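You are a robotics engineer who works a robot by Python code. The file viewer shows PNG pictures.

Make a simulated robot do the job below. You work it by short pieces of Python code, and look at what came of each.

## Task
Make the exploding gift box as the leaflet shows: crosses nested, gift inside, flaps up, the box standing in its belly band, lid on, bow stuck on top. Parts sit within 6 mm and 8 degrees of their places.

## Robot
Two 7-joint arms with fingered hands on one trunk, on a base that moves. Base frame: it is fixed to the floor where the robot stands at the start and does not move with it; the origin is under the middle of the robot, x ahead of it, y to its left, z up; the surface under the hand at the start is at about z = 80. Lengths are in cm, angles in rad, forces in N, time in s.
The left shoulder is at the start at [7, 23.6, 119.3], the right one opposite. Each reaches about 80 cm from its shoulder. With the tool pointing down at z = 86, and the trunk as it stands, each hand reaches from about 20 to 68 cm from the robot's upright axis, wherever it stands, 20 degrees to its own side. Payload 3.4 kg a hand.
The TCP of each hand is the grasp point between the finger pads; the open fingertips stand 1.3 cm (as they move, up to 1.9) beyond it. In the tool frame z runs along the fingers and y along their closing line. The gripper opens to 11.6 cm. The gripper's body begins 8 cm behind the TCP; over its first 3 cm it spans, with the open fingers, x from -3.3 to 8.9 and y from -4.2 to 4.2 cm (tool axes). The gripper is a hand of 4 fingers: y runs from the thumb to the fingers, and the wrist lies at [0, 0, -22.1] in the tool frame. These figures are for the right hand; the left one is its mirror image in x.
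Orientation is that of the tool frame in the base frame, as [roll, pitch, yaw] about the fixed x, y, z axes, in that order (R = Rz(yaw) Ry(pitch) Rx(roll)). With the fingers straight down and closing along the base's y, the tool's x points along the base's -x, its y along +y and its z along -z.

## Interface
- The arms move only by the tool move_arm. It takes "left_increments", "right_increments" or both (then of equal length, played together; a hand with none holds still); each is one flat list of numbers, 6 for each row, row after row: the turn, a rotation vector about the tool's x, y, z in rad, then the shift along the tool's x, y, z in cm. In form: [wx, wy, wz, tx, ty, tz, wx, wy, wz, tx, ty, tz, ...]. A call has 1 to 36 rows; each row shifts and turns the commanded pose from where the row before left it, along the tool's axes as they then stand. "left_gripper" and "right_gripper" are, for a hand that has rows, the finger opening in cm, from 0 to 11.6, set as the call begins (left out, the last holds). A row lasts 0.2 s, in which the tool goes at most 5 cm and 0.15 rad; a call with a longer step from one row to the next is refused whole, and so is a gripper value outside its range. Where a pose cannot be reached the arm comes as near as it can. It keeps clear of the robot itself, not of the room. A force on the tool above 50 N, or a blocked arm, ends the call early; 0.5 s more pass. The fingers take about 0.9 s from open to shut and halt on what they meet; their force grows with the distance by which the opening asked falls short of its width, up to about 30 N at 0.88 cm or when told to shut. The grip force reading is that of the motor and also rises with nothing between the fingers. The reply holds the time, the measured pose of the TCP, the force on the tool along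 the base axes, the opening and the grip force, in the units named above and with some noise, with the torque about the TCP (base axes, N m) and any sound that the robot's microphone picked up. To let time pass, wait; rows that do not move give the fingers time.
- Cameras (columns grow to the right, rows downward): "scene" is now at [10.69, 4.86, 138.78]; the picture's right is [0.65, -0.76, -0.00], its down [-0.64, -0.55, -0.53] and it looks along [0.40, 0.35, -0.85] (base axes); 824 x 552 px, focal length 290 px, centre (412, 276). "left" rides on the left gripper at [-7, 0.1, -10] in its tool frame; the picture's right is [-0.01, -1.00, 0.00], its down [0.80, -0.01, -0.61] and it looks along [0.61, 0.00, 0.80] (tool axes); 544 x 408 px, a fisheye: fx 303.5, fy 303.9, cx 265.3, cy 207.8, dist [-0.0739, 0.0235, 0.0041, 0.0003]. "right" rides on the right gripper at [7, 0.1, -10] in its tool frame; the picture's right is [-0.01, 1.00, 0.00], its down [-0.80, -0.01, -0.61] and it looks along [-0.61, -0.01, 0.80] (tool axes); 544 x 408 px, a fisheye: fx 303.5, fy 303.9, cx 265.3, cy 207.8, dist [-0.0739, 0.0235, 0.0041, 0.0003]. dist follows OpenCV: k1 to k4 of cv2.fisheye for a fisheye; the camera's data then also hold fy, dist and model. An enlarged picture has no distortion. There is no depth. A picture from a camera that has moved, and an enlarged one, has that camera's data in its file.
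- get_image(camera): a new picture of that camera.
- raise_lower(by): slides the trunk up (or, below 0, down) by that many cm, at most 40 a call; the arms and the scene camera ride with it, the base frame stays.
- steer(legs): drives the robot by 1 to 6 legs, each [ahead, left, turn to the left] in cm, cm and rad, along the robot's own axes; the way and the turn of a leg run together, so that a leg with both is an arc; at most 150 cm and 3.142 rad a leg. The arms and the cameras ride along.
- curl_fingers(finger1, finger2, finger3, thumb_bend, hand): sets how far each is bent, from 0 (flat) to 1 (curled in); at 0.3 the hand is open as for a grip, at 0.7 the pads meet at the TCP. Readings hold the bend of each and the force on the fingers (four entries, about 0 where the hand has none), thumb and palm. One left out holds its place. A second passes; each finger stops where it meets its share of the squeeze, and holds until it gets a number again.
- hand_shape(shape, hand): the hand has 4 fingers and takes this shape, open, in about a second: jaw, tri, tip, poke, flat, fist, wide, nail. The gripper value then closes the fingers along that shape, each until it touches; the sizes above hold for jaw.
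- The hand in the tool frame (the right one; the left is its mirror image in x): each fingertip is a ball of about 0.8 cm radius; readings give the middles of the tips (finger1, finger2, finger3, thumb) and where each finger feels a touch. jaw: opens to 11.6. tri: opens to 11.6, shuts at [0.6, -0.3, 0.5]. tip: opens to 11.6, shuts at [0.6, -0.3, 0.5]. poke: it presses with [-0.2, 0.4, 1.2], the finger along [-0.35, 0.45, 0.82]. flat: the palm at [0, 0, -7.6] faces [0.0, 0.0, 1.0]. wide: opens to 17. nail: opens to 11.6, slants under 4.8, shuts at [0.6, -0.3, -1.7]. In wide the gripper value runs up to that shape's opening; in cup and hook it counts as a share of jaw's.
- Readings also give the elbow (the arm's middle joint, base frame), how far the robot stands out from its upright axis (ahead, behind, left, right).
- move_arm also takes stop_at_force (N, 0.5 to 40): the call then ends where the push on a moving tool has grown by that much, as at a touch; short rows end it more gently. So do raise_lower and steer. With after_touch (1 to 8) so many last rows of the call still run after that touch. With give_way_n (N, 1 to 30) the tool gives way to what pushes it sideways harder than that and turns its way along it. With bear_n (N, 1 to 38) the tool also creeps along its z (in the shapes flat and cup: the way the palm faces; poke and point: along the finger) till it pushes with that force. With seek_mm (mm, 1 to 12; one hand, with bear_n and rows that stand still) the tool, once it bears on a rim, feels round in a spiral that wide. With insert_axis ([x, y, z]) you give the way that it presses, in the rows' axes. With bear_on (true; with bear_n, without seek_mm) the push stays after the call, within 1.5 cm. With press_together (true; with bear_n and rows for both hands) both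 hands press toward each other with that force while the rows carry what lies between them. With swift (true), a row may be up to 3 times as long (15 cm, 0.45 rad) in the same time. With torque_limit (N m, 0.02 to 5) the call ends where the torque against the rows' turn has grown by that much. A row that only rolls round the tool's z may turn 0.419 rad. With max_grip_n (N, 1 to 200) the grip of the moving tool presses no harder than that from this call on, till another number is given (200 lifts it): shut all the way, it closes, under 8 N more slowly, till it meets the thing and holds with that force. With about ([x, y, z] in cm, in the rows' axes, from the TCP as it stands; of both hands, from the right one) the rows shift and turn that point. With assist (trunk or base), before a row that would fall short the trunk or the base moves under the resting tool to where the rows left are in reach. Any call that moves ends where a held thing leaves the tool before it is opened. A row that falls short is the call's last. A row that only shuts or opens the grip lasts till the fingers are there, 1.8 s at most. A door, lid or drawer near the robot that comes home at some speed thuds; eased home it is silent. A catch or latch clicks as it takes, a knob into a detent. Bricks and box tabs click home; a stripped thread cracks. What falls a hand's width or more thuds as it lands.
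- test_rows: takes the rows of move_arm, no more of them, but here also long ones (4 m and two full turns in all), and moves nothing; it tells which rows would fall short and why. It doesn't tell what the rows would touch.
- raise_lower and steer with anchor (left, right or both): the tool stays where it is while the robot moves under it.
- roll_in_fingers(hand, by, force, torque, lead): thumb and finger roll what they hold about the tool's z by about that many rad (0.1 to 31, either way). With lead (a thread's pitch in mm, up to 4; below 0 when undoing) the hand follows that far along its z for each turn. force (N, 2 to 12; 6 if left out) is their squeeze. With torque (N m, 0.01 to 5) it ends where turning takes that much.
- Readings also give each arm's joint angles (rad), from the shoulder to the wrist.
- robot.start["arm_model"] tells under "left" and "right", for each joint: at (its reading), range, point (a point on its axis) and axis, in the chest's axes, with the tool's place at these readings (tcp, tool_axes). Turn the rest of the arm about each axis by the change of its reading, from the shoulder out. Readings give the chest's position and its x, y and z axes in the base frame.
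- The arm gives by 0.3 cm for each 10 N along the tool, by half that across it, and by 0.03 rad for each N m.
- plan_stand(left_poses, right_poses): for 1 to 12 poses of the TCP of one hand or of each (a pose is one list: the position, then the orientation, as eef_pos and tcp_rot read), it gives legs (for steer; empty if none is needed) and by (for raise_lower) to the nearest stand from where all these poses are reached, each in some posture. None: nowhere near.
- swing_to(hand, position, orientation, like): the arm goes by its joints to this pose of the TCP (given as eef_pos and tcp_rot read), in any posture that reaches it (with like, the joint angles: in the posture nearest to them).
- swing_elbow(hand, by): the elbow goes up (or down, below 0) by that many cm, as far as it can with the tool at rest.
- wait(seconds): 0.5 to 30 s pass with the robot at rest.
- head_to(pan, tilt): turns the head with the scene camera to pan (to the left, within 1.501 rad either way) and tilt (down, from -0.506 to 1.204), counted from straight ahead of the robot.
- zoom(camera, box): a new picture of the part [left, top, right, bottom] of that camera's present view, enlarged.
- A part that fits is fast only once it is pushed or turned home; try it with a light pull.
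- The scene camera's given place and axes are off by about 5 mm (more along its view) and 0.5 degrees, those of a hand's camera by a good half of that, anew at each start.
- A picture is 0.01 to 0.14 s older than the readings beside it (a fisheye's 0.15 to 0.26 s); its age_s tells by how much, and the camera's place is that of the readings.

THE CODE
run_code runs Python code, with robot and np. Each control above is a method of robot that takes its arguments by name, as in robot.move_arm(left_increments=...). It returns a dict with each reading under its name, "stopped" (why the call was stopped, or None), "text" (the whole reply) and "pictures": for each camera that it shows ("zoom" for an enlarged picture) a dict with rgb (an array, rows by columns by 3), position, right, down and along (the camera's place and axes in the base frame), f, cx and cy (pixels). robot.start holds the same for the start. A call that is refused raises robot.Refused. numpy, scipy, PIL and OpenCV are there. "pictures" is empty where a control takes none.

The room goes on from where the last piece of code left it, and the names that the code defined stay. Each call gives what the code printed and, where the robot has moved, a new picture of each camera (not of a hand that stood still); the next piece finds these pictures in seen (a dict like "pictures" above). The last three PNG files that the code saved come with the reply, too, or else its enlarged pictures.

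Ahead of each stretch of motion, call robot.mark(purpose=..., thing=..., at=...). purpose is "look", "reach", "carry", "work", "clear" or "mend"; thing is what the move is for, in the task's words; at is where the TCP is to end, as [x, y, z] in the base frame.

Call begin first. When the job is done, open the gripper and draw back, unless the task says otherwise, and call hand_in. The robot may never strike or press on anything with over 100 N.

Request:
begin()

```text
The code runs in /workdir/runs/start0.
clock: 0.0
left_eef_pos: [30.35, 37.74, 109.47]
left_tcp_rot: [-3.141, -0.001, 3.141]
left_force: [-0.3, 0.1, -0.9]
left_torque: [0.03, -0.02, -0.01]
left_grip_width: 11.6
left_gripper_force: 0.0
left_shape: jaw
left_bend: [0.3, 0.3, 0.3, 0.3]
left_finger forces: [0.1, 0.1, 0.1, 0.0, 0.1, 0.1]
left_fingertips: [[-1.96, 6.63, 0.48], [1.87, 6.63, 0.45], [1.9, -6.54, 0.52], [-1.86, -6.6, 0.51]]
left_joint angles: [0.625, 2.115, -0.368, 2.265, -1.035, 1.527, -1.154]
left_elbow: [1.57, 47.13, 131.69]
right_eef_pos: [47.26, 4.83, 104.97]
right_tcp_rot: [-3.139, 0.001, -3.141]
right_force: [-0.3, 0.6, 0.0]
right_torque: [-0.02, 0.0, 0.0]
right_grip_width: 11.6
right_gripper_force: 0.1
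right_shape: jaw
right_bend: [0.3, 0.3, 0.3, 0.3]
right_finger forces: [0.1, 0.1, 0.0, 0.1, 0.0, 0.0]
right_fingertips: [[1.88, 6.62, 0.53], [-1.94, 6.63, 0.48], [-1.91, -6.55, 0.51], [1.85, -6.62, 0.46]]
right_joint angles: [1.365, -0.037, -1.038, 1.292, 1.189, -2.012, -0.387]
right_elbow: [34.2, -20.03, 115.22]
trunk travel left (down, up): [-70.0, 24.0]
robot x, y, heading: [-0.32, -0.09, 0.0]
stands out: [51.8, 26.3, 55.3, 29.6]
chest position: [0.28, 0.18, 119.29]
chest axes: [[1.0, 0.0, -0.0021], [0.0, 1.0, -0.0016], [0.0021, 0.0016, 1.0]]
head pan, tilt: [0.71, 1.007]
at 0 s; pictures: scene, right, left
```

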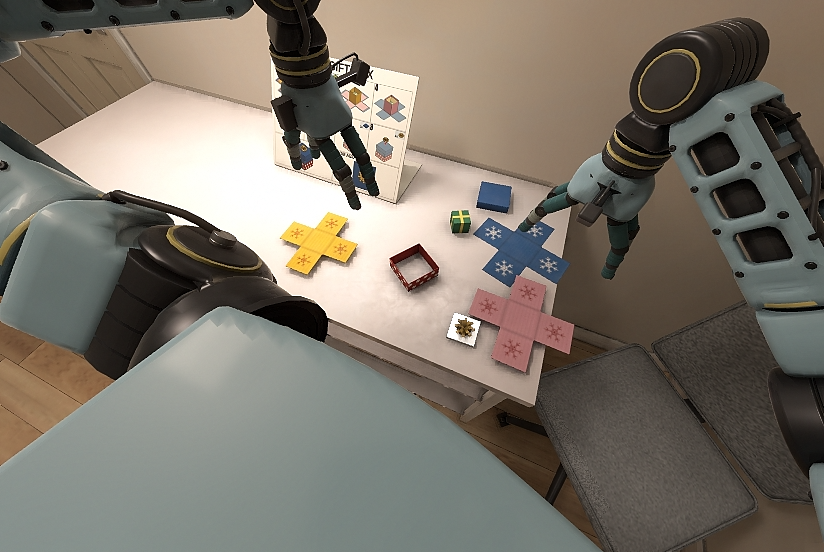

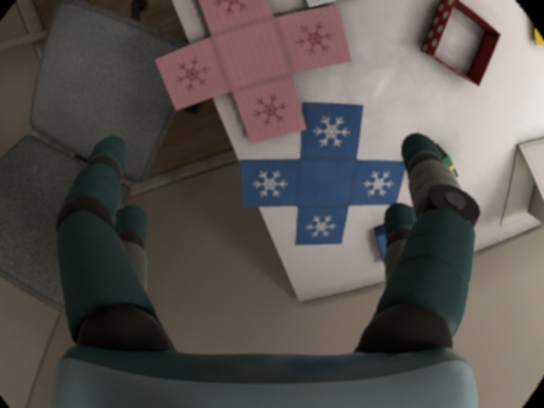

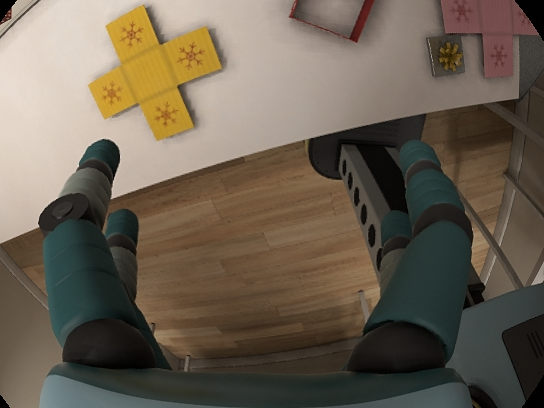

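```python
from PIL import Image
import cv2, os
print(os.getcwd())
print(robot.start.keys())
def save(p,name):
    Image.fromarray(p['rgb']).save(name)
z=robot.zoom(camera='scene',box=[260,50,440,210])
print(z.keys())
p=z['pictures']['zoom'];print({k:v for k,v in p.items() if k!='rgb'}, p['rgb'].shape)
save(p,'leaf.png')
z2=robot.zoom(camera='scene',box=[430,170,590,290]);save(z2['pictures']['zoom'],'z2.png')
z3=robot.zoom(camera='scene',box=[430,265,590,385]);save(z3['pictures']['zoom'],'z3.png')
print(robot.start['arm_model'])
```

```text
/workdir/runs/start0
dict_keys(['stopped', 'text', 'clock', 'left_eef_pos', 'left_tcp_rot', 'left_force', 'left_torque', 'left_grip_width', 'left_gripper_force', 'left_shape', 'left_bend', 'left_finger forces', 'left_fingertips', 'left_joint angles', 'left_elbow', 'right_eef_pos', 'right_tcp_rot', 'right_force', 'right_torque', 'right_grip_width', 'right_gripper_force', 'right_shape', 'right_bend', 'right_finger forces', 'right_fingertips', 'right_joint angles', 'right_elbow', 'trunk travel left (down, up)', 'robot x, y, heading', 'stands out', 'chest position', 'chest axes', 'head pan, tilt', 'pictures', 'arm_model'])
dict_keys(['stopped', 'text', '3.45 times; it has an f, cx and cy of its own', 'pictures'])
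{'position': array([ 10.69,   4.86, 138.78]), 'right': array([ 6.516e-01, -7.585e-01, -1.000e-04]), 'down': array([-0.6426, -0.5519, -0.5315]), 'along': array([ 0.4031,  0.3464, -0.8471]), 'f': 998.7, 'cx': 625.9, 'cy': 779.7, 'age_s': 0.027} (552, 824, 3)
{'left': {'at': [0.62396, 2.11482, -0.36844, 2.26614, -1.03428, 1.52751, -1.15314], 'range': [[-1.15192, 2.96706], [-0.40143, 2.56563], [-2.56563, 2.56563], [0.03491, 2.51327], [-2.86234, 2.86234], [-2.00713, 2.00713], [-3.00197, 3.00197]], 'point': [[6.75, 16.72, 0.05], [6.75, 23.41, 0.06], [4.26, 30.43, 3.51], [1.14, 47.33, 12.42], [11.06, 45.62, 13.49], [29.91, 37.26, 12.64], [29.93, 37.28, 7.14]], 'axis': [[0.0, -1.0, -0.0016], [0.8103, -0.001, 0.586], [0.3033, -0.8549, -0.4208], [0.1759, 0.4843, -0.8571], [-0.9134, 0.4049, 0.0413], [0.4054, 0.9141, 0.0034], [-0.0031, -0.0023, 1.0]], 'slides': [False, False, False, False, False, False, False], 'tcp': [29.98, 37.32, -9.5], 'tool_axes': [[-1.0, -0.0002, -0.0031], [-0.0002, 1.0, 0.0023], [0.0031, 0.0023, -1.0]]}, 'right': {'at': [1.36502, -0.03665, -1.03777, 1.29085, 1.18927, -2.01236, -0.38729], 'range': [[-1.15192, 2.96706], [-0.40143, 2.56563], [-2.56563, 2.56563], [0.03491, 2.51327], [-2.86234, 2.86234], [-2.00713, 2.00713], [-3.00197, 3.00197]], 'point': [[6.75, -17.11, 0.0], [6.75, -23.8, -0.02], [14.78, -23.5, -1.67], [33.72, -20.33, -4.09], [39.66, -12.78, -0.87], [46.66, 4.49, 8.0], [46.68, 4.5, 2.5]], 'axis': [[0.0, -1.0, -0.0016], [-0.2022, 0.0016, -0.9793], [0.9787, 0.037, -0.202], [0.1924, -0.5091, 0.8389], [0.3394, 0.8366, 0.4299], [0.9262, -0.3771, 0.0026], [0.0035, 0.0015, -1.0]], 'slides': [False, False, False, False, False, False, False], 'tcp': [46.74, 4.52, -14.14], 'tool_axes': [[-1.0, -0.0006, -0.0035], [-0.0006, 1.0, 0.0015], [0.0035, 0.0015, -1.0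]]}}
at 0 s; pictures: leaf.png, z2.png, z3.png
```

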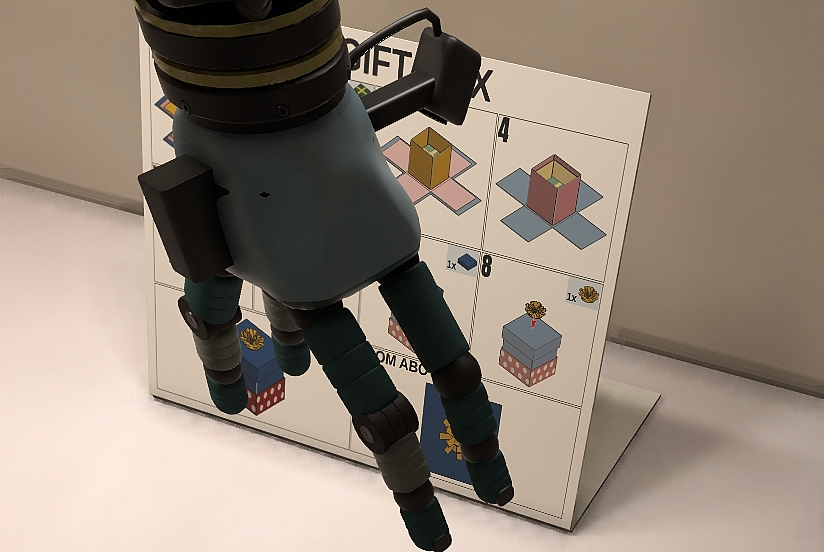

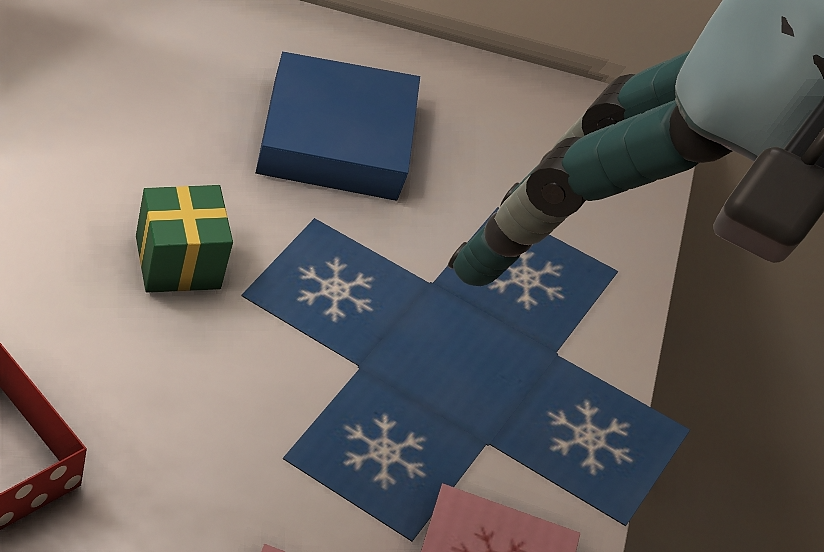

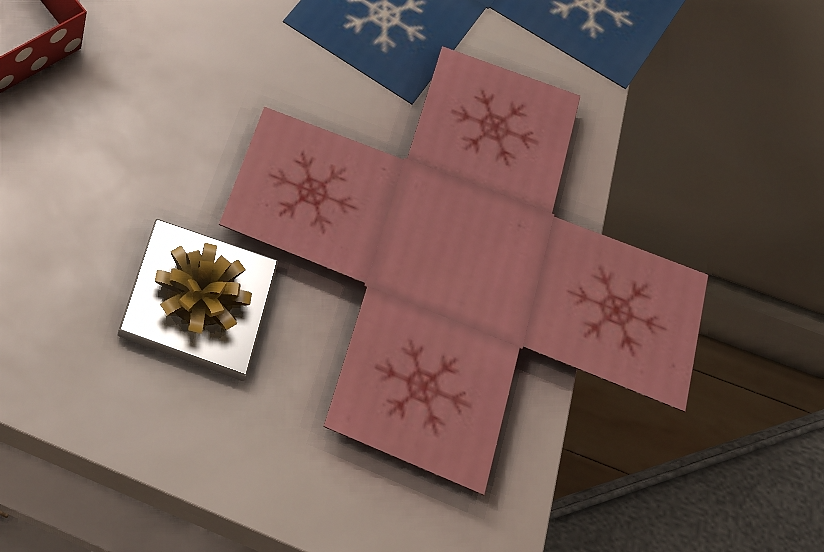

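```python
def Z(cam,box,name=None):
    p=robot.zoom(camera=cam,box=box)['pictures']['zoom']
    if name: save(p,name)
    return p
zy=Z('scene',[255,195,385,290],'zy.png')
zb=Z('scene',[360,225,470,305],'zb.png')
zl=Z('left',[60,0,260,150],'zl.png')
for k,p in robot.start['pictures'].items(): print(k,{k:v for k,v in p.items() if k!='rgb'})
```

```text
scene {'position': array([ 10.69,   4.86, 138.78]), 'right': array([ 6.516e-01, -7.585e-01, -1.000e-04]), 'down': array([-0.6426, -0.5519, -0.5315]), 'along': array([ 0.4031,  0.3464, -0.8471]), 'f': 289.5, 'cx': 412.0, 'cy': 276.0, 'age_s': 0.027}
right {'position': array([ 40.29,   4.94, 114.95]), 'right': array([ 0.0096,  1.    , -0.0026]), 'down': array([ 0.7957, -0.0061,  0.6057]), 'along': array([ 0.6057, -0.0079, -0.7957]), 'f': 303.5, 'cx': 265.3, 'cy': 207.8, 'fy': 303.9, 'dist': array([-0.0739,  0.0235,  0.0041,  0.0003]), 'model': 'fisheye', 'age_s': 0.152}
left {'position': array([ 37.43,  37.65, 119.64]), 'right': array([ 1.12e-02, -1.00e+00, -1.00e-04]), 'down': array([-0.7942, -0.0089,  0.6075]), 'along': array([-0.6075, -0.0067, -0.7942]), 'f': 303.5, 'cx': 265.3, 'cy': 207.8, 'fy': 303.9, 'dist': array([-0.0739,  0.0235,  0.0041,  0.0003]), 'model': 'fisheye', 'age_s': 0.232}
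at 0 s; pictures: zy.png, zb.png, zl.png
```

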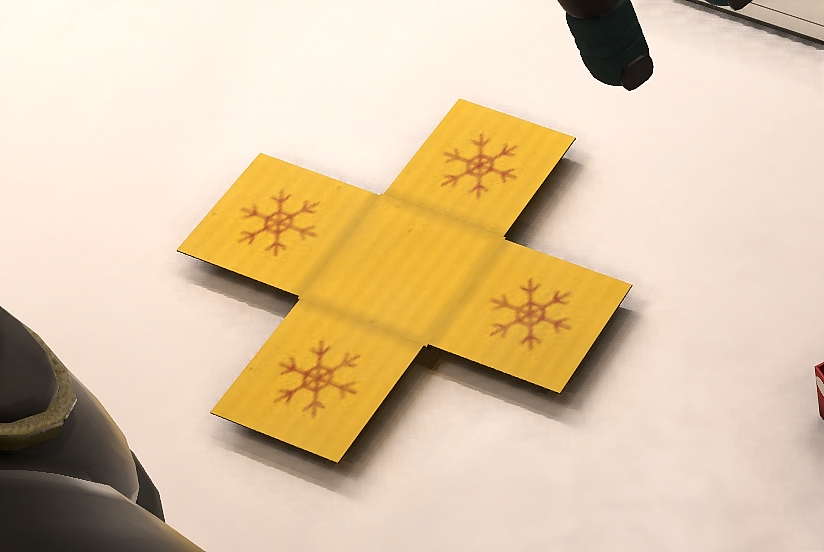

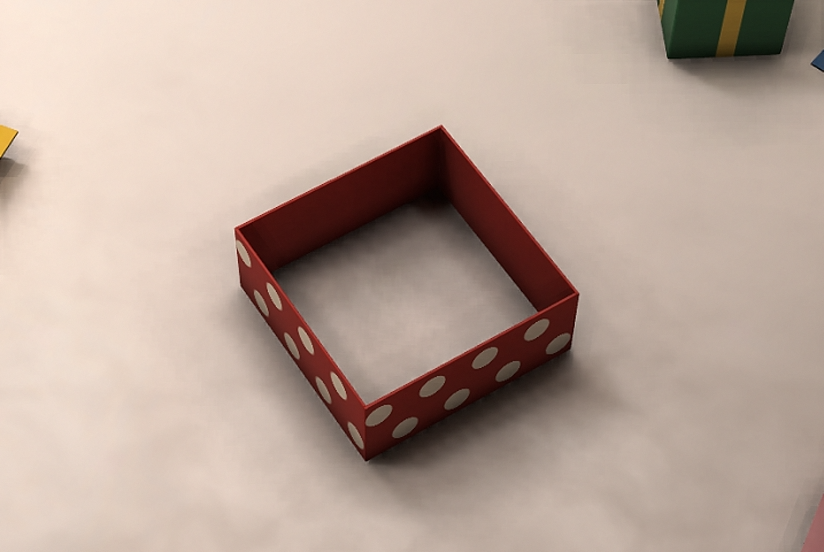

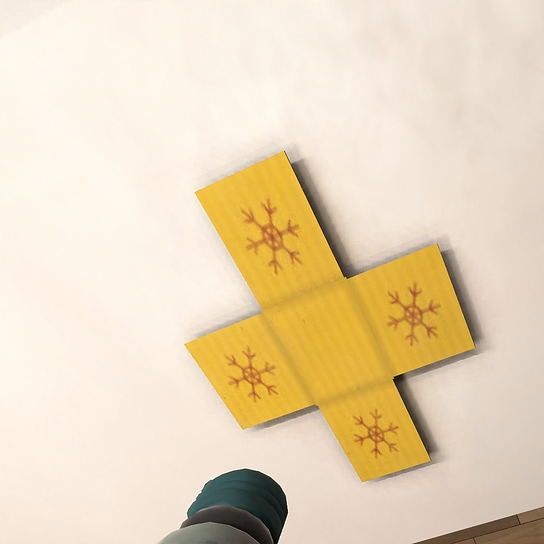

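```python
from scipy.spatial.transform import Rotation as Rot
from scipy.optimize import least_squares
np.set_printoptions(precision=2,suppress=True,linewidth=150)
def ray(p,u,v):
    if p.get('model')=='fisheye':
        K=np.array([[p['f'],0,p['cx']],[0,p['fy'],p['cy']],[0,0,1]])
        x,y=cv2.fisheye.undistortPoints(np.array([[[u,v]]],float),K,np.array(p['dist'],float))[0,0]
    else:
        x=(u-p['cx'])/p['f'];y=(v-p['cy'])/p.get('fy',p['f'])
    d=x*np.array(p['right'])+y*np.array(p['down'])+np.array(p['along'])
    return np.array(p['position'],float),d/np.linalg.norm(d)
def onz(p,u,v,z):
    o,d=ray(p,u,v);return o+d*(z-o[2])/d[2]
def proj(p,X):
    X=np.atleast_2d(np.array(X,float))-p['position']
    c=np.stack([X@p['right'],X@p['down'],X@p['along']],1)
    if p.get('model')=='fisheye':
        r=np.hypot(c[:,0],c[:,1]);th=np.arctan2(r,c[:,2]);k=p['dist']
        td=th*(1+k[0]*th**2+k[1]*th**4+k[2]*th**6+k[3]*th**8)
        return np.stack([p['f']*td*c[:,0]/r+p['cx'],p['fy']*td*c[:,1]/r+p['cy']],1)
    return np.stack([p['f']*c[:,0]/c[:,2]+p['cx'],p.get('fy',p['f'])*c[:,1]/c[:,2]+p['cy']],1)
def tri(*obs):
    A=np.zeros((3,3));b=np.zeros(3);R=[]
    for p,u,v in obs:
        o,d=ray(p,u,v);M=np.eye(3)-np.outer(d,d);A+=M;b+=M@o;R.append((o,M))
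    X=np.linalg.solve(A,b)
    return X,[round(float(np.linalg.norm(M@(X-o))),2) for o,M in R]
z2=z2['pictures']['zoom'];z3=z3['pictures']['zoom'];zleaf=z['pictures']['zoom']
for a,b in [((460,99),(440,243)),((576,138),(475,348)),((632,285),(430,461)),((560,392),(362,481)),((338,462),(243,429)),((211,413),(184,343)),((178,250),(195,191)),((262,153),(285,151)),((385,194),(346,277)),((504,237),(395,376)),((427,345),(315,404)),((299,297),(262,312))]:
    print(tri((zy,*a),(zl,*b)))
zr=Z('right',[140,0,420,260],'zr.png')
print({k:v for k,v in zr.items() if k!='rgb'})
zl2=Z('left',[400,0,544,110],'zl2.png')
```

```text
(array([34.21, 43.89, 95.23]), [2.96, 2.96])
(array([33.01, 40.93, 95.87]), [0.07, 0.07])
(array([29.54, 40.33, 94.22]), [4.08, 4.08])
(array([26.84, 43.8 , 90.02]), [5.67, 5.67])
(array([23.6 , 60.08, 73.16]), [5.51, 5.51])
(array([25.3 , 82.51, 49.32]), [1.98, 1.98])
(array([33.26, 69.98, 68.29]), [6.57, 6.57])
(array([34.  , 53.19, 88.11]), [6.5, 6.5])
(array([32.78, 51.43, 85.21]), [2.45, 2.45])
(array([30.85, 45.81, 89.19]), [0.99, 0.99])
(array([27.79, 52.53, 81.17]), [2.86, 2.86])
(array([30.09, 63.75, 70.4 ]), [1.09, 1.09])
{'position': array([ 40.29,   4.94, 114.95]), 'right': array([ 0.01,  1.  , -0.  ]), 'down': array([ 0.8 , -0.01,  0.61]), 'along': array([ 0.61, -0.01, -0.8 ]), 'f': 417.4, 'cx': 235.9, 'cy': 437.6, 'age_s': 0.152}
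at 0 s; pictures: zr.png, zl2.png
```

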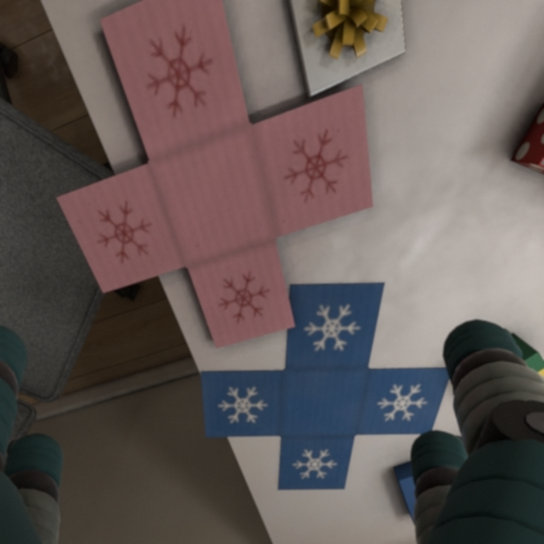

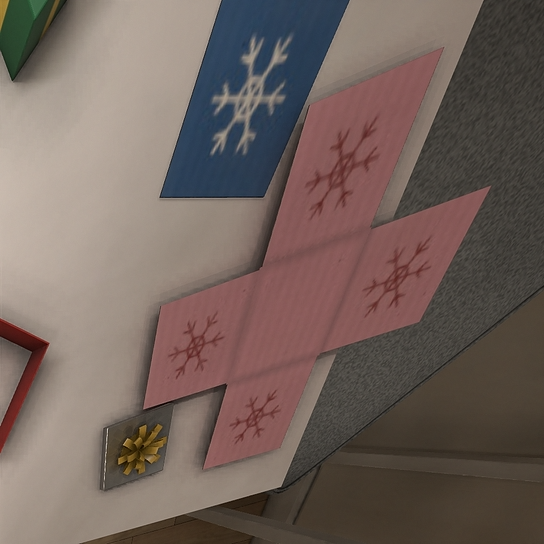

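```python
ysc=[(460,99),(576,138),(504,237),(632,285),(560,392),(427,345),(338,462),(211,413),(299,297),(178,250),(262,153),(385,194)]
ylf=[(285,151),(346,277),(440,243),(475,348),(395,376),(430,461),(362,481),(315,404),(243,429),(184,343),(262,312),(195,191)]
def match(pa,A,pb,B,z):
    PA=np.array([onz(pa,*a,z) for a in A]);PB=np.array([onz(pb,*b,z) for b in B]);out=[]
    for i,a in enumerate(A):
        d=np.linalg.norm(PB-PA[i],axis=1);j=d.argmin()
        if d[j]<3:
            X,e=tri((pa,*a),(pb,*B[j]));print(a,B[j],PA[i],round(d[j],2),X,e);out.append(X)
    return np.array(out)
Y=match(zy,ysc,zl,ylf,81)
psc=[(443,47),(579,96),(553,215),(708,274),(685,410),(522,347),(484,494),(324,427),(366,285),(219,226),(264,108),(410,157)]
prt=[(103,18),(149,162),(57,197),(104,293),(187,267),(215,346),(294,327),(276,238),(372,206),(361,85),(250,123)]
P=match(z3,psc,zr,prt,81)
bsc=[(314,218),(242,296),(359,367),(283,459),(413,541),(487,446),(626,524),(688,430),(557,352),(618,271),(432,283)]
brt=[(290,284),(384,283),(369,369),(447,368),(354,435),(345,489),(278,489),(281,436),(205,437),(202,372),(286,370)]
B=match(z2,bsc,zr,brt,80)
```

```text
(460, 99) (195, 191) [38.93 59.33 81.  ] 0.38 [38.59 58.79 81.64] [0.06, 0.06]
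(576, 138) (285, 151) [40.8  53.35 81.  ] 0.39 [40.44 52.91 81.61] [0.08, 0.08]
(504, 237) (346, 277) [34.67 51.39 81.  ] 0.43 [34.38 50.91 81.64] [0.04, 0.04]
(632, 285) (440, 243) [36.5  45.11 81.  ] 0.46 [36.21 44.65 81.65] [0.0, 0.0]
(560, 392) (475, 348) [30.61 43.27 81.  ] 0.48 [30.34 42.92 81.62] [0.08, 0.08]
(427, 345) (395, 376) [28.57 49.37 81.  ] 0.45 [28.39 48.89 81.61] [0.01, 0.01]
(338, 462) (430, 461) [22.37 47.54 81.  ] 0.56 [22.18 47.14 81.69] [0.11, 0.11]
(211, 413) (362, 481) [20.46 53.45 81.  ] 0.46 [20.34 53.   81.6 ] [0.05, 0.05]
(299, 297) (315, 404) [26.63 55.58 81.  ] 0.45 [26.43 55.1  81.64] [0.07, 0.07]
(178, 250) (243, 429) [24.79 61.76 81.  ] 0.57 [24.57 61.01 81.83] [0.06, 0.06]
(262, 153) (184, 343) [30.75 63.62 81.  ] 0.5 [30.45 62.89 81.81] [0.07, 0.07]
(385, 194) (262, 312) [32.84 57.38 81.  ] 0.61 [32.45 56.77 81.87] [0.16, 0.16]
(443, 47) (294, 327) [54.46  9.88 81.  ] 0.24 [54.32  9.75 81.13] [0.11, 0.11]
(579, 96) (215, 346) [56.33  3.24 81.  ] 0.47 [55.51  3.1  82.08] [0.17, 0.17]
(553, 215) (187, 267) [49.52  1.14 81.  ] 0.23 [49.26  1.08 81.41] [0.08, 0.08]
(708, 274) (104, 293) [51.46 -5.73 81.  ] 0.24 [51.14 -5.7  81.51] [0.07, 0.07]
(685, 410) (57, 197) [44.74 -7.67 81.  ] 0.32 [44.43 -7.61 81.59] [0.07, 0.07]
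(522, 347) (149, 162) [42.68 -0.88 81.  ] 0.26 [42.47 -0.92 81.41] [0.09, 0.09]
(484, 494) (103, 18) [35.79 -2.77 81.  ] 0.28 [35.59 -2.7  81.47] [0.0, 0.0]
(366, 285) (250, 123) [40.67  6.01 81.  ] 0.32 [40.46  5.88 81.4 ] [0.12, 0.12]
(219, 226) (361, 85) [38.7  12.85 81.  ] 0.21 [38.66 12.74 81.03] [0.1, 0.1]
(264, 108) (372, 206) [45.46 14.83 81.  ] 0.3 [45.32 14.67 81.14] [0.13, 0.13]
(410, 157) (276, 238) [47.8   7.89 81.  ] 0.45 [47.16  7.77 81.98] [0.07, 0.07]
(242, 296) (447, 368) [58.97 25.14 80.  ] 0.79 [59.83 25.38 78.63] [0.27, 0.27]
(359, 367) (369, 369) [58.95 17.35 80.  ] 0.24 [59.23 17.35 79.57] [0.1, 0.1]
(283, 459) (384, 283) [51.09 17.17 80.  ] 0.27 [51.18 17.1  79.77] [0.12, 0.12]
(413, 541) (290, 284) [51.19  9.39 80.  ] 0.24 [51.01  9.27 80.23] [0.1, 0.1]
(487, 446) (286, 370) [58.85  9.4  80.  ] 0.13 [59.22  9.43 79.54] [0.01, 0.01]
(626, 524) (202, 372) [59.18  1.63 80.  ] 0.16 [58.92  1.58 80.34] [0.07, 0.07]
(688, 430) (205, 437) [66.79  1.74 80.  ] 0.4 [66.04  1.61 80.88] [0.19, 0.19]
(557, 352) (281, 436) [67.03  9.55 80.  ] 0.38 [66.08  9.34 80.92] [0.14, 0.14]
(618, 271) (278, 489) [74.75  9.65 80.  ] 0.4 [73.94  9.47 80.62] [0.16, 0.16]
(432, 283) (354, 435) [66.92 17.38 80.  ] 0.5 [67.26 17.33 79.43] [0.21, 0.21]
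at 0 s; pictures: none, as the robot has not moved
```

```python
S0=robot.start['pictures']['scene'];R0=robot.start['pictures']['right'];L0=robot.start['pictures']['left']
print('table',[onz(S0,*a,80) for a in [(534,405),(572,203),(330,320),(155,82),(40,148),(560,186)]])
print('leaflet',[onz(zleaf,*a,80) for a in [(152,397),(571,531),(660,395)]])
print('band bottom',[onz(zb,*a,80) for a in [(241,287),(366,460),(571,348)]])
for h in (82.5,83,83.5): print('band top',h,[onz(zb,*a,h) for a in [(235,229),(365,407),(578,293),(442,125)]])
print('lid bottom',[onz(z2,*a,80) for a in [(256,173),(398,199)]])
for h in (82.5,83):print('lid top',[onz(z2,*a,h) for a in [(261,146),(408,172),(420,76),(283,52)]])
print('gift bottom',[onz(z2,*a,80) for a in [(146,292),(223,289)]])
for h in (83.5,84,84.5):print('gift top',[onz(z2,*a,h) for a in [(150,247),(233,242),(220,185),(143,188)]])
print('bow pad',[onz(z3,*a,80.4) for a in [(157,219),(276,261),(246,373),(119,331)]])
zbow=Z('scene',[435,305,495,355],'zbow.png')
zp=Z('scene',[500,315,560,365],'zp.png')
zy2=Z('scene',[295,235,355,275],'zy2.png')
```

```text
table [array([31.91, -7.02, 80.  ]), array([86.95, 10.33, 80.  ]), array([18.35, 35.1 , 80.  ]), array([ 41.26, 171.27,  80.  ]), array([ -3.72, 155.18,  80.  ]), array([91.37, 16.08, 80.  ])]
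leaflet [array([41.77, 88.71, 80.  ]), array([54.06, 48.08, 80.  ]), array([72.26, 53.64, 80.  ])]
band bottom [array([37.25, 34.71, 80.  ]), array([34.85, 26.75, 80.  ]), array([42.85, 24.26, 80.  ])]
band top 82.5 [array([37.76, 35.25, 82.5 ]), array([35.3 , 27.14, 82.5 ]), array([43.38, 24.61, 82.5 ]), array([45.93, 32.75, 82.5 ])]
band top 83 [array([37.52, 34.98, 83.  ]), array([35.08, 26.94, 83.  ]), array([43.09, 24.43, 83.  ]), array([45.62, 32.5 , 83.  ])]
band top 83.5 [array([37.27, 34.71, 83.5 ]), array([34.86, 26.74, 83.5 ]), array([42.8 , 24.26, 83.5 ]), array([45.31, 32.25, 83.5 ])]
lid bottom [array([67.65, 30.02, 80.  ]), array([71.41, 22.3 , 80.  ])]
lid top [array([67.28, 29.98, 82.5 ]), array([71.1 , 22.24, 82.5 ]), array([78.79, 25.93, 82.5 ]), array([75.12, 33.59, 82.5 ])]
lid top [array([66.77, 29.75, 83.  ]), array([70.56, 22.09, 83.  ]), array([78.18, 25.74, 83.  ]), array([74.55, 33.33, 83.  ])]
gift bottom [array([55.63, 29.49, 80.  ]), array([58.69, 26.26, 80.  ])]
gift top [array([55.7 , 29.78, 83.5 ]), array([59.  , 26.51, 83.5 ]), array([62.12, 29.55, 83.5 ]), array([59.06, 32.75, 83.5 ])]
gift top [array([55.3 , 29.55, 84.  ]), array([58.56, 26.31, 84.  ]), array([61.66, 29.33, 84.  ]), array([58.63, 32.49, 84.  ])]
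gift top [array([54.89, 29.33, 84.5 ]), array([58.12, 26.12, 84.5 ]), array([61.19, 29.1 , 84.5 ]), array([58.19, 32.24, 84.5 ])]
bow pad [array([37.36, 15.4 , 80.4 ]), array([39.26,  9.87, 80.4 ]), array([33.84,  7.88, 80.4 ]), array([31.69, 13.4 , 80.4 ])]
at 0 s; pictures: zbow.png, zp.png, zy2.png
```

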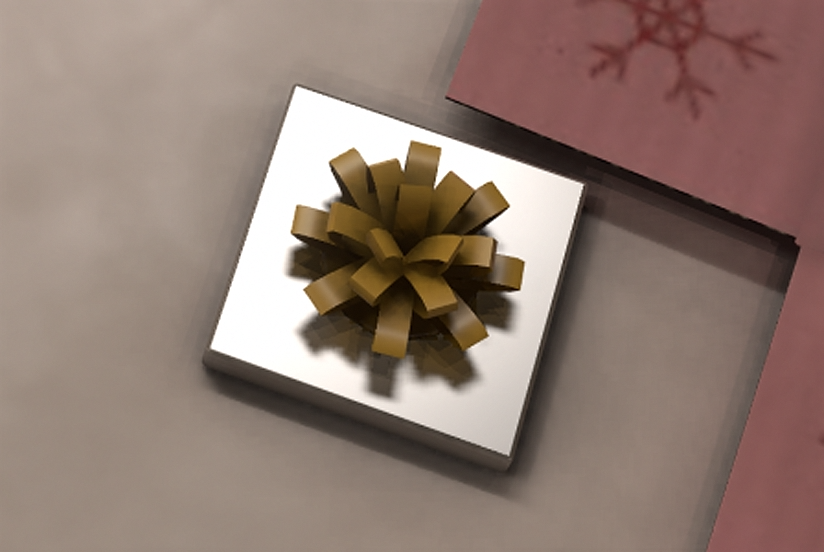

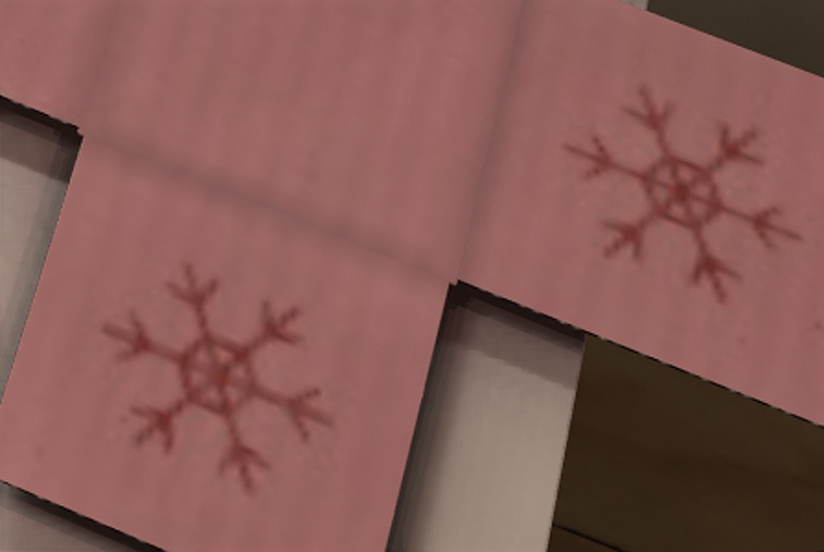

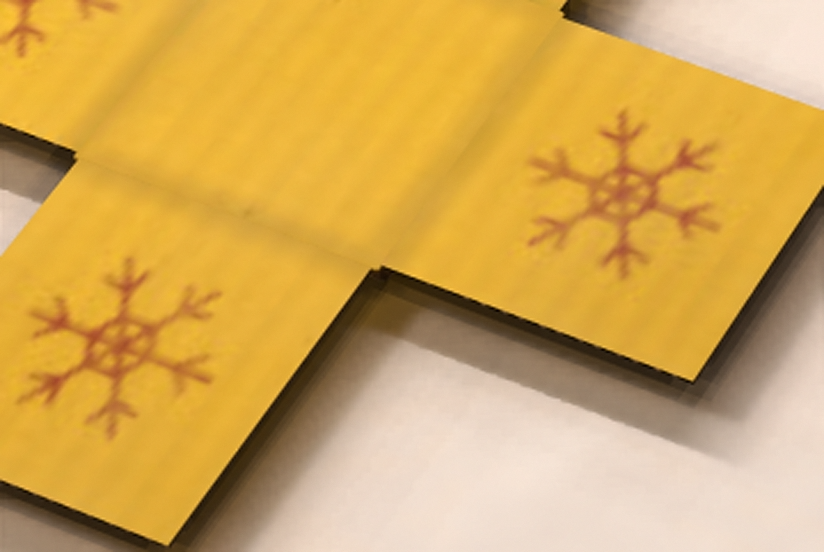

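```python
a=Z('left',[280,80,544,400],'a.png')
b=Z('scene',[320,310,620,520],'b.png')
c=Z('right',[0,0,260,300],'c.png')
D=np.pi
r=robot.plan_stand(left_poses=[[73,28,82,-D,0,D+0.45],[30.4,52.9,82,-D,0,D+1.1],[63,13.4,82,-D,0,D]],right_poses=[[63,13.4,82,-D,0,D],[45,3.5,82,-D,0,D]])
print(r['text'])
```

```text
legs: None
by: None
at 0 s; pictures: scene, a.png, b.png, c.png
```

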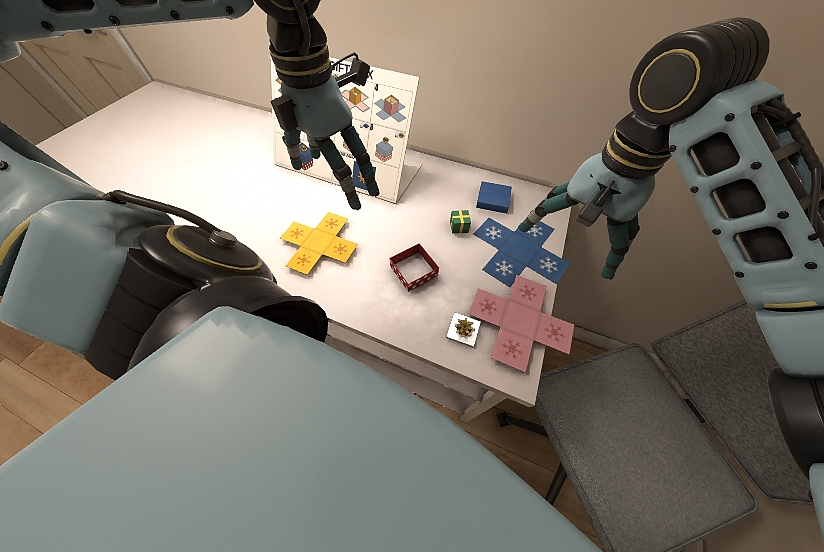

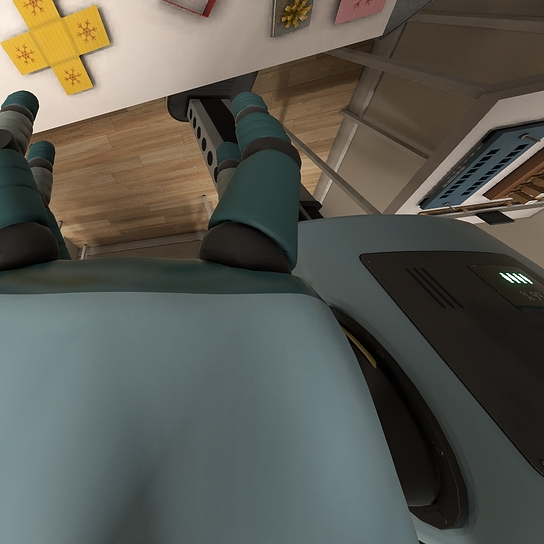

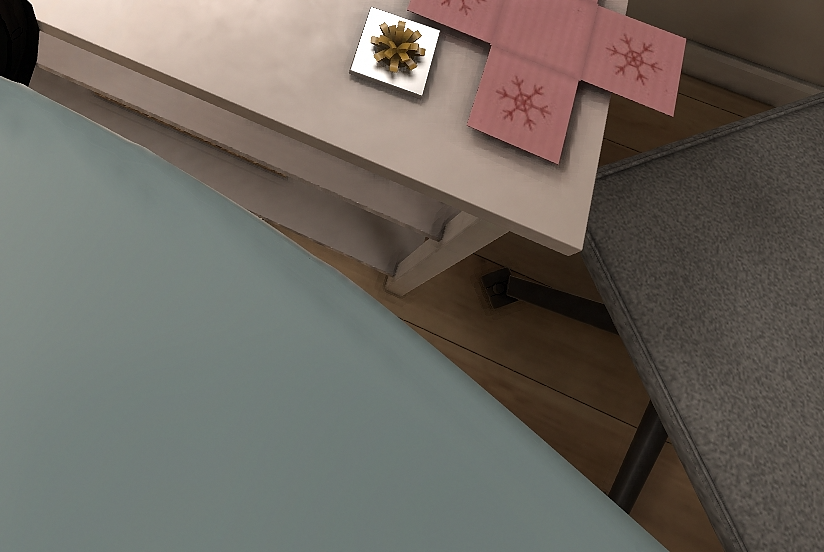

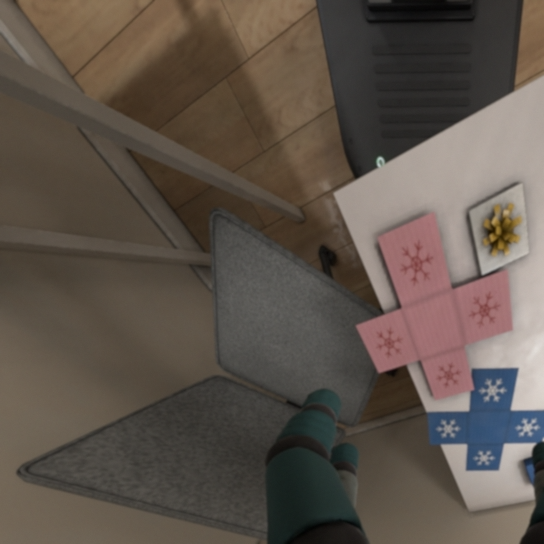

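```python
U=np.array([0.952,0.306,0]);V=np.array([-0.306,0.952,0])
def uv(X): return np.array([X@U,X@V,X[2]])
print('leg',uv(onz(b,400,296,0)),uv(onz(b,386,288,0)),'leg top',[uv(onz(b,506,230,h)) for h in (70,76)])
for h in (10,20,30,40,50): print(h,'shelf',uv(onz(b,392,276,h)),uv(onz(b,440,240,h)))
for h in (10,20,30): print(h,'base',[onz(c,*a,h) for a in [(316,0),(345,140),(357,175),(381,162),(520,0),(516,85),(367,20),(475,20)]])
print({k:v for k,v in c.items() if k!='rgb'})
d=Z('right',[100,0,330,120],'d.png')
e=Z('left',[280,90,460,230],'e.png')
```

```text
leg [ 32.31 -14.84   0.  ] [ 32.54 -12.37   0.  ] leg top [array([ 30.16, -13.43,  70.  ]), array([ 28.55, -12.14,  76.  ])]
10 shelf [ 32.98 -11.72  10.  ] [ 40.82 -17.11  10.  ]
20 shelf [ 31.33 -10.7   20.  ] [ 38.56 -15.68  20.  ]
30 shelf [29.67 -9.69 30.  ] [ 36.29 -14.25  30.  ]
40 shelf [28.02 -8.67 40.  ] [ 34.03 -12.81  40.  ]
50 shelf [26.36 -7.66 50.  ] [ 31.77 -11.38  50.  ]
10 base [array([-15.18, -25.93,  10.  ]), array([  4.91, -24.97,  10.  ]), array([ 11.57, -23.13,  10.  ]), array([  9.09, -14.95,  10.  ]), array([-14.64,  23.35,  10.  ]), array([-3.51, 24.59, 10.  ]), array([-12.68, -14.16,  10.  ]), array([-12.38,  12.68,  10.  ])]
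20 base [array([ -9.89, -22.99,  20.  ]), array([  8.28, -22.12,  20.  ]), array([ 14.31, -20.45,  20.  ]), array([ 12.06, -13.05,  20.  ]), array([-9.4, 21.6, 20. ]), array([ 0.67, 22.72, 20.  ]), array([ -7.63, -12.34,  20.  ]), array([-7.36, 11.94, 20.  ])]
30 base [array([ -4.61, -20.05,  30.  ]), array([ 11.65, -19.27,  30.  ]), array([ 17.04, -17.78,  30.  ]), array([ 15.04, -11.16,  30.  ]), array([-4.17, 19.84, 30.  ]), array([ 4.84, 20.85, 30.  ]), array([ -2.58, -10.52,  30.  ]), array([-2.35, 11.2 , 30.  ])]
{'position': array([ 40.29,   4.94, 114.95]), 'right': array([ 0.01,  1.  , -0.  ]), 'down': array([ 0.8 , -0.01,  0.61]), 'along': array([ 0.61, -0.01, -0.8 ]), 'f': 207.5, 'cx': 444.8, 'cy': 444.8, 'age_s': 0.152}
at 0 s; pictures: d.png, e.png
```

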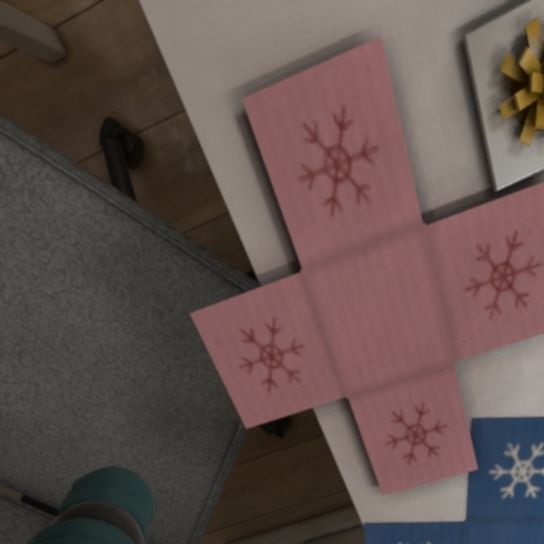

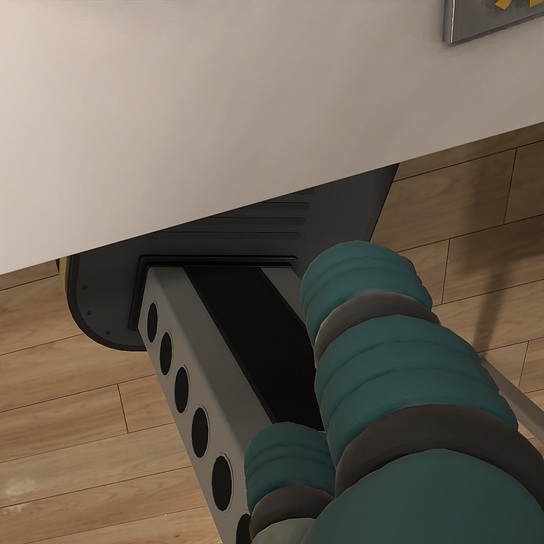

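```python
print(tri((b,582,250),(c,335,192)))
p1=onz(e,0,273,80);p2=onz(e,544,120,80);p3=onz(b,582,250,80);p4=onz(L0,0,243,80);p5=onz(L0,518,98,80)
print(p1,p2,p3,p4,p5)
dd=p4-p5;print(np.arctan2(-dd[0],dd[1]))
for h in (10,15,20,25,30): print(h,onz(e,140,350,h),onz(e,67,290,h),onz(e,398,165,h))
print('chair leg',uv(onz(b,497,290,0)),uv(onz(c,328,255,0)),'post',uv(onz(c,300,215,0)),uv(onz(c,212,260,0)))
print('chair seat',[uv(onz(c,*a,46)) for a in [(215,210),(370,305)]],tri((c,215,210),(S0,597,552)))
```

```text
(array([31.92, -7.09, 80.16]), [0.01, 0.01])
[18.42 35.33 80.  ] [27.84  5.96 80.  ] [31.98 -7.14 80.  ] [ -6.27 112.32  80.  ] [32.13 -7.29 80.  ]
0.3106889023528032
10 [-30.52   4.37  10.  ] [-18.28  19.29  10.  ] [  3.98 -30.56  10.  ]
15 [-27.42   5.89  15.  ] [-15.74  20.13  15.  ] [  5.5  -27.45  15.  ]
20 [-24.33   7.4   20.  ] [-13.2   20.97  20.  ] [  7.03 -24.34  20.  ]
25 [-21.23   8.92  25.  ] [-10.66  21.8   25.  ] [  8.55 -21.23  25.  ]
30 [-18.13  10.44  30.  ] [-8.12 22.64 30.  ] [ 10.08 -18.12  30.  ]
chair leg [ 39.33 -29.23   0.  ] [ 14.77 -50.17   0.  ] post [  2.   -53.07  -0.  ] [  0.84 -96.98   0.  ]
chair seat [array([ 10.49, -52.49,  46.  ]), array([ 37.09, -28.66,  46.  ])] (array([ 25.76, -41.13,  49.95]), [2.53, 2.53])
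at 0 s; pictures: none, as the robot has not moved
```

```python
robot.mark(purpose='reach',thing='the crosses on the table',at=[44,27,105])
r=robot.steer(legs=[[2.05,8.4,0.311]])
print(r['text'])
```

```text
clock: 2.1
left_eef_pos: [18.45, 53.7, 109.54]
left_tcp_rot: [-3.14, -0.001, -2.835]
left_force: [0.3, -0.7, -0.1]
left_torque: [-0.03, 0.05, -0.02]
left_grip_width: 11.6
left_gripper_force: 0.2
left_shape: jaw
left_bend: [0.3, 0.3, 0.3, 0.3]
left_finger forces: [0.1, 0.0, 0.0, 0.0, 0.1, 0.0]
left_fingertips: [[-1.96, 6.63, 0.48], [1.87, 6.63, 0.45], [1.9, -6.54, 0.52], [-1.86, -6.6, 0.51]]
left_joint angles: [0.621, 2.114, -0.367, 2.265, -1.033, 1.529, -1.154]
left_elbow: [-12.24, 54.62, 131.69]
right_eef_pos: [44.28, 27.28, 105.13]
right_tcp_rot: [-3.141, -0.001, -2.832]
right_force: [-0.1, -0.4, 0.2]
right_torque: [0.0, 0.02, -0.03]
right_grip_width: 11.6
right_gripper_force: 0.0
right_shape: jaw
right_bend: [0.3, 0.3, 0.3, 0.3]
right_finger forces: [0.0, 0.0, 0.1, 0.0, 0.1, 0.0]
right_fingertips: [[1.88, 6.62, 0.53], [-1.94, 6.63, 0.48], [-1.91, -6.55, 0.51], [1.85, -6.62, 0.46]]
right_joint angles: [1.365, -0.037, -1.038, 1.292, 1.19, -2.014, -0.387]
right_elbow: [39.14, -0.15, 115.27]
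trunk travel left (down, up): [-70.0, 24.0]
robot x, y, heading: [0.6, 8.69, 0.308]
stands out: [51.8, 26.3, 55.2, 29.7]
chest position: [1.0, 8.77, 119.3]
chest axes: [[0.953, 0.3029, -0.0021], [-0.3029, 0.953, -0.0011], [0.0017, 0.0017, 1.0]]
head pan, tilt: [0.71, 1.007]
at 2 s; pictures: scene, right, left
```

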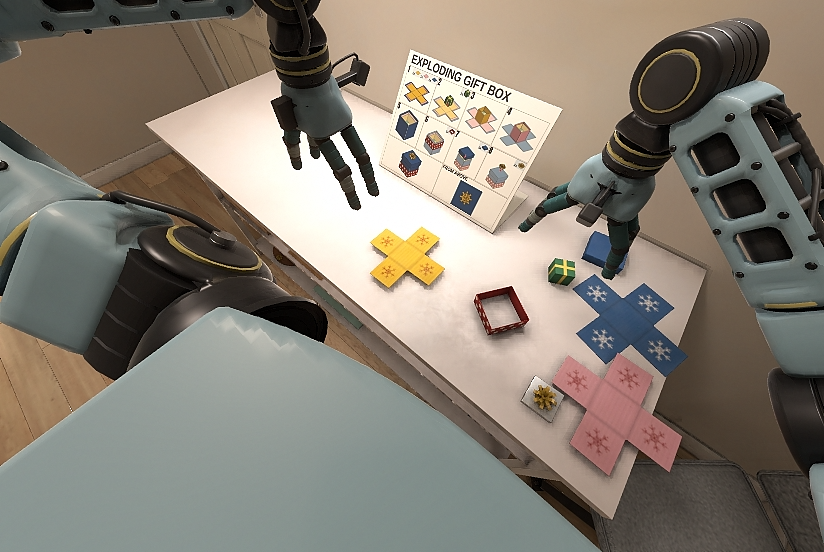

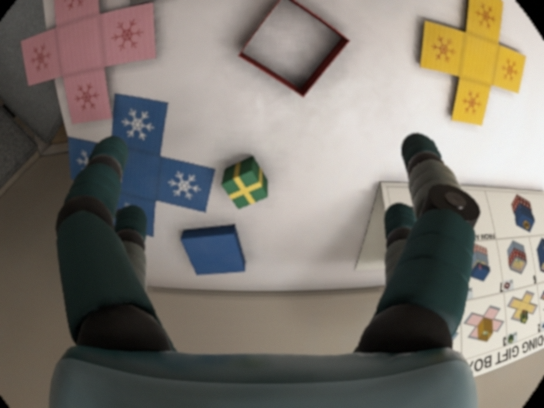

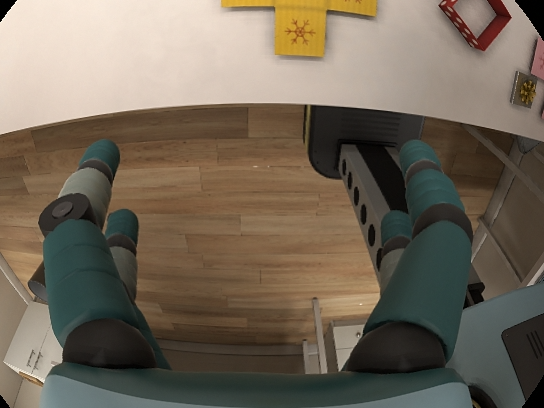

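```python
S1,R1,L1=seen['scene'],seen['right'],seen['left']
a=Z('scene',[385,45,515,135],'a.png')
b=Z('scene',[375,100,505,215],'b.png')
c=Z('scene',[450,85,570,225],'c.png')
```

```text
at 2 s; pictures: a.png, b.png, c.png
```

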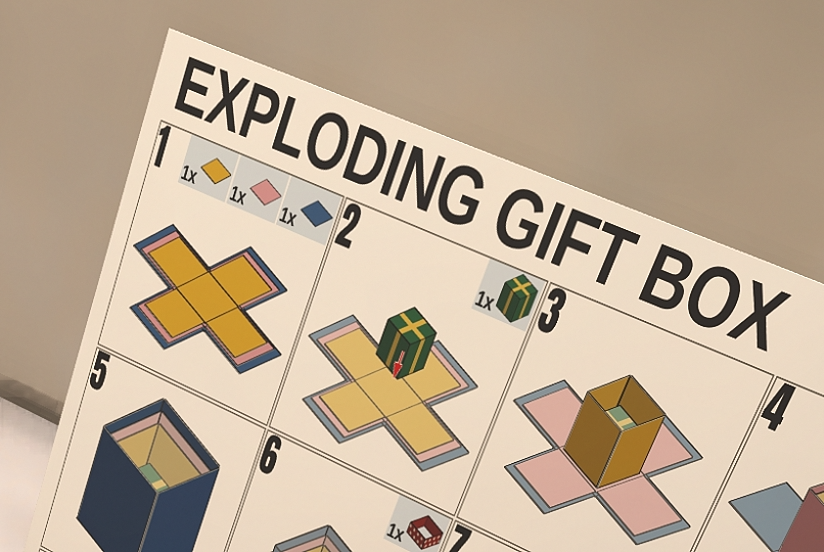

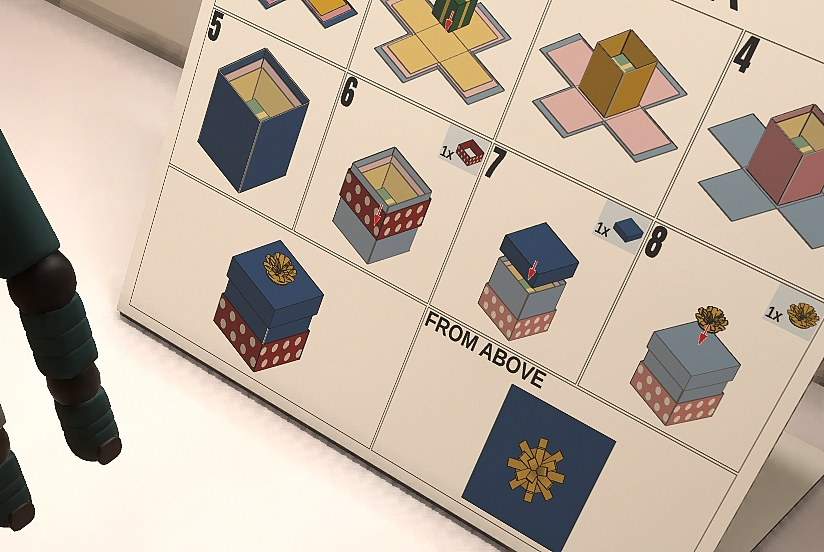

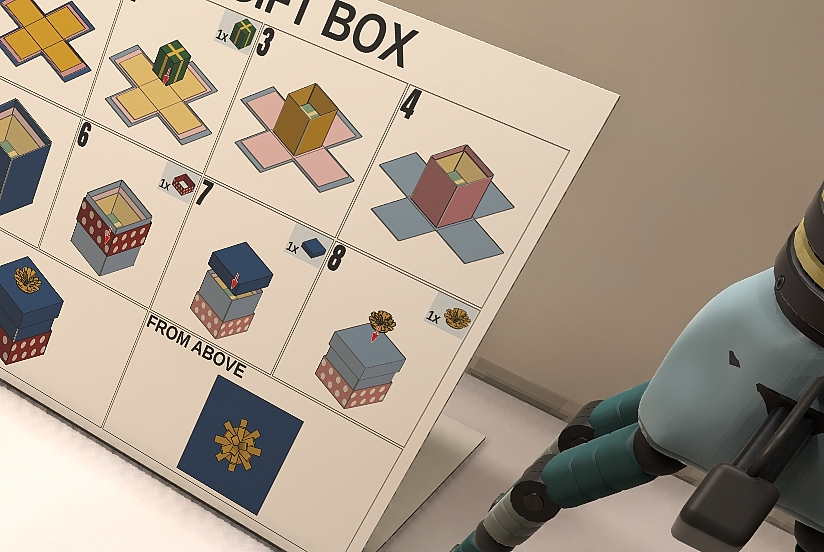

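```python
a=Z('scene',[560,265,700,385],'a.png')
b=Z('scene',[580,370,660,450],'b.png')
c=Z('left',[250,0,370,70],'c.png')
```

```text
at 2 s; pictures: a.png, b.png, c.png
```

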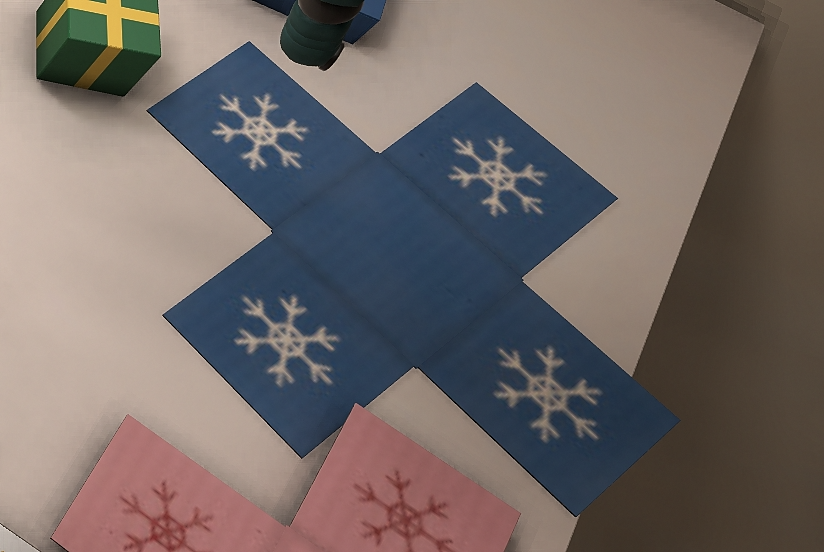

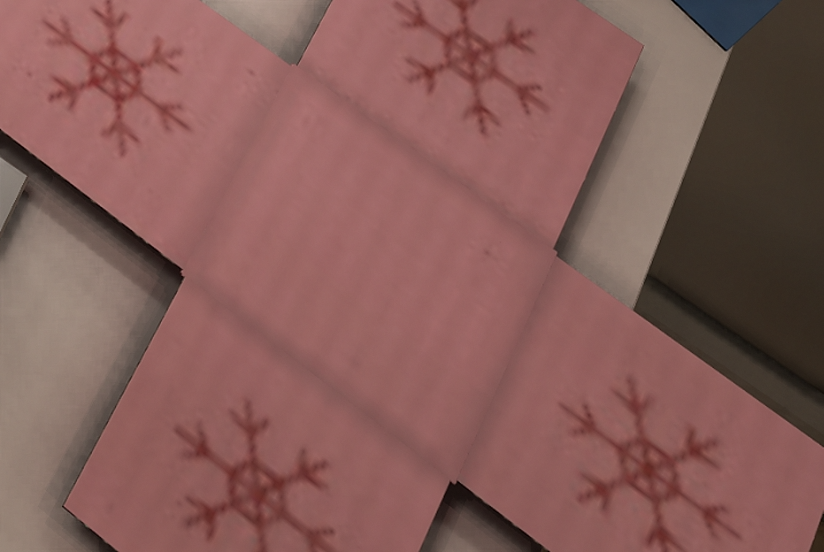

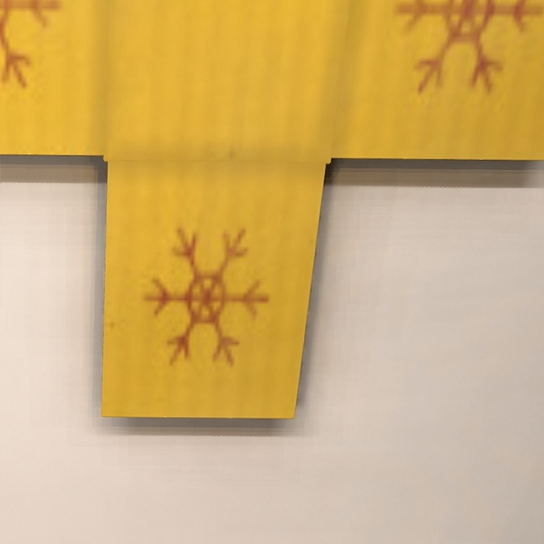

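```python
d=Z('scene',[465,278,540,342],'d.png')
e=Z('right',[170,140,290,290],'e.png')
f=Z('right',[410,0,535,130],'f.png')
```

```text
at 2 s; pictures: d.png, e.png, f.png
```

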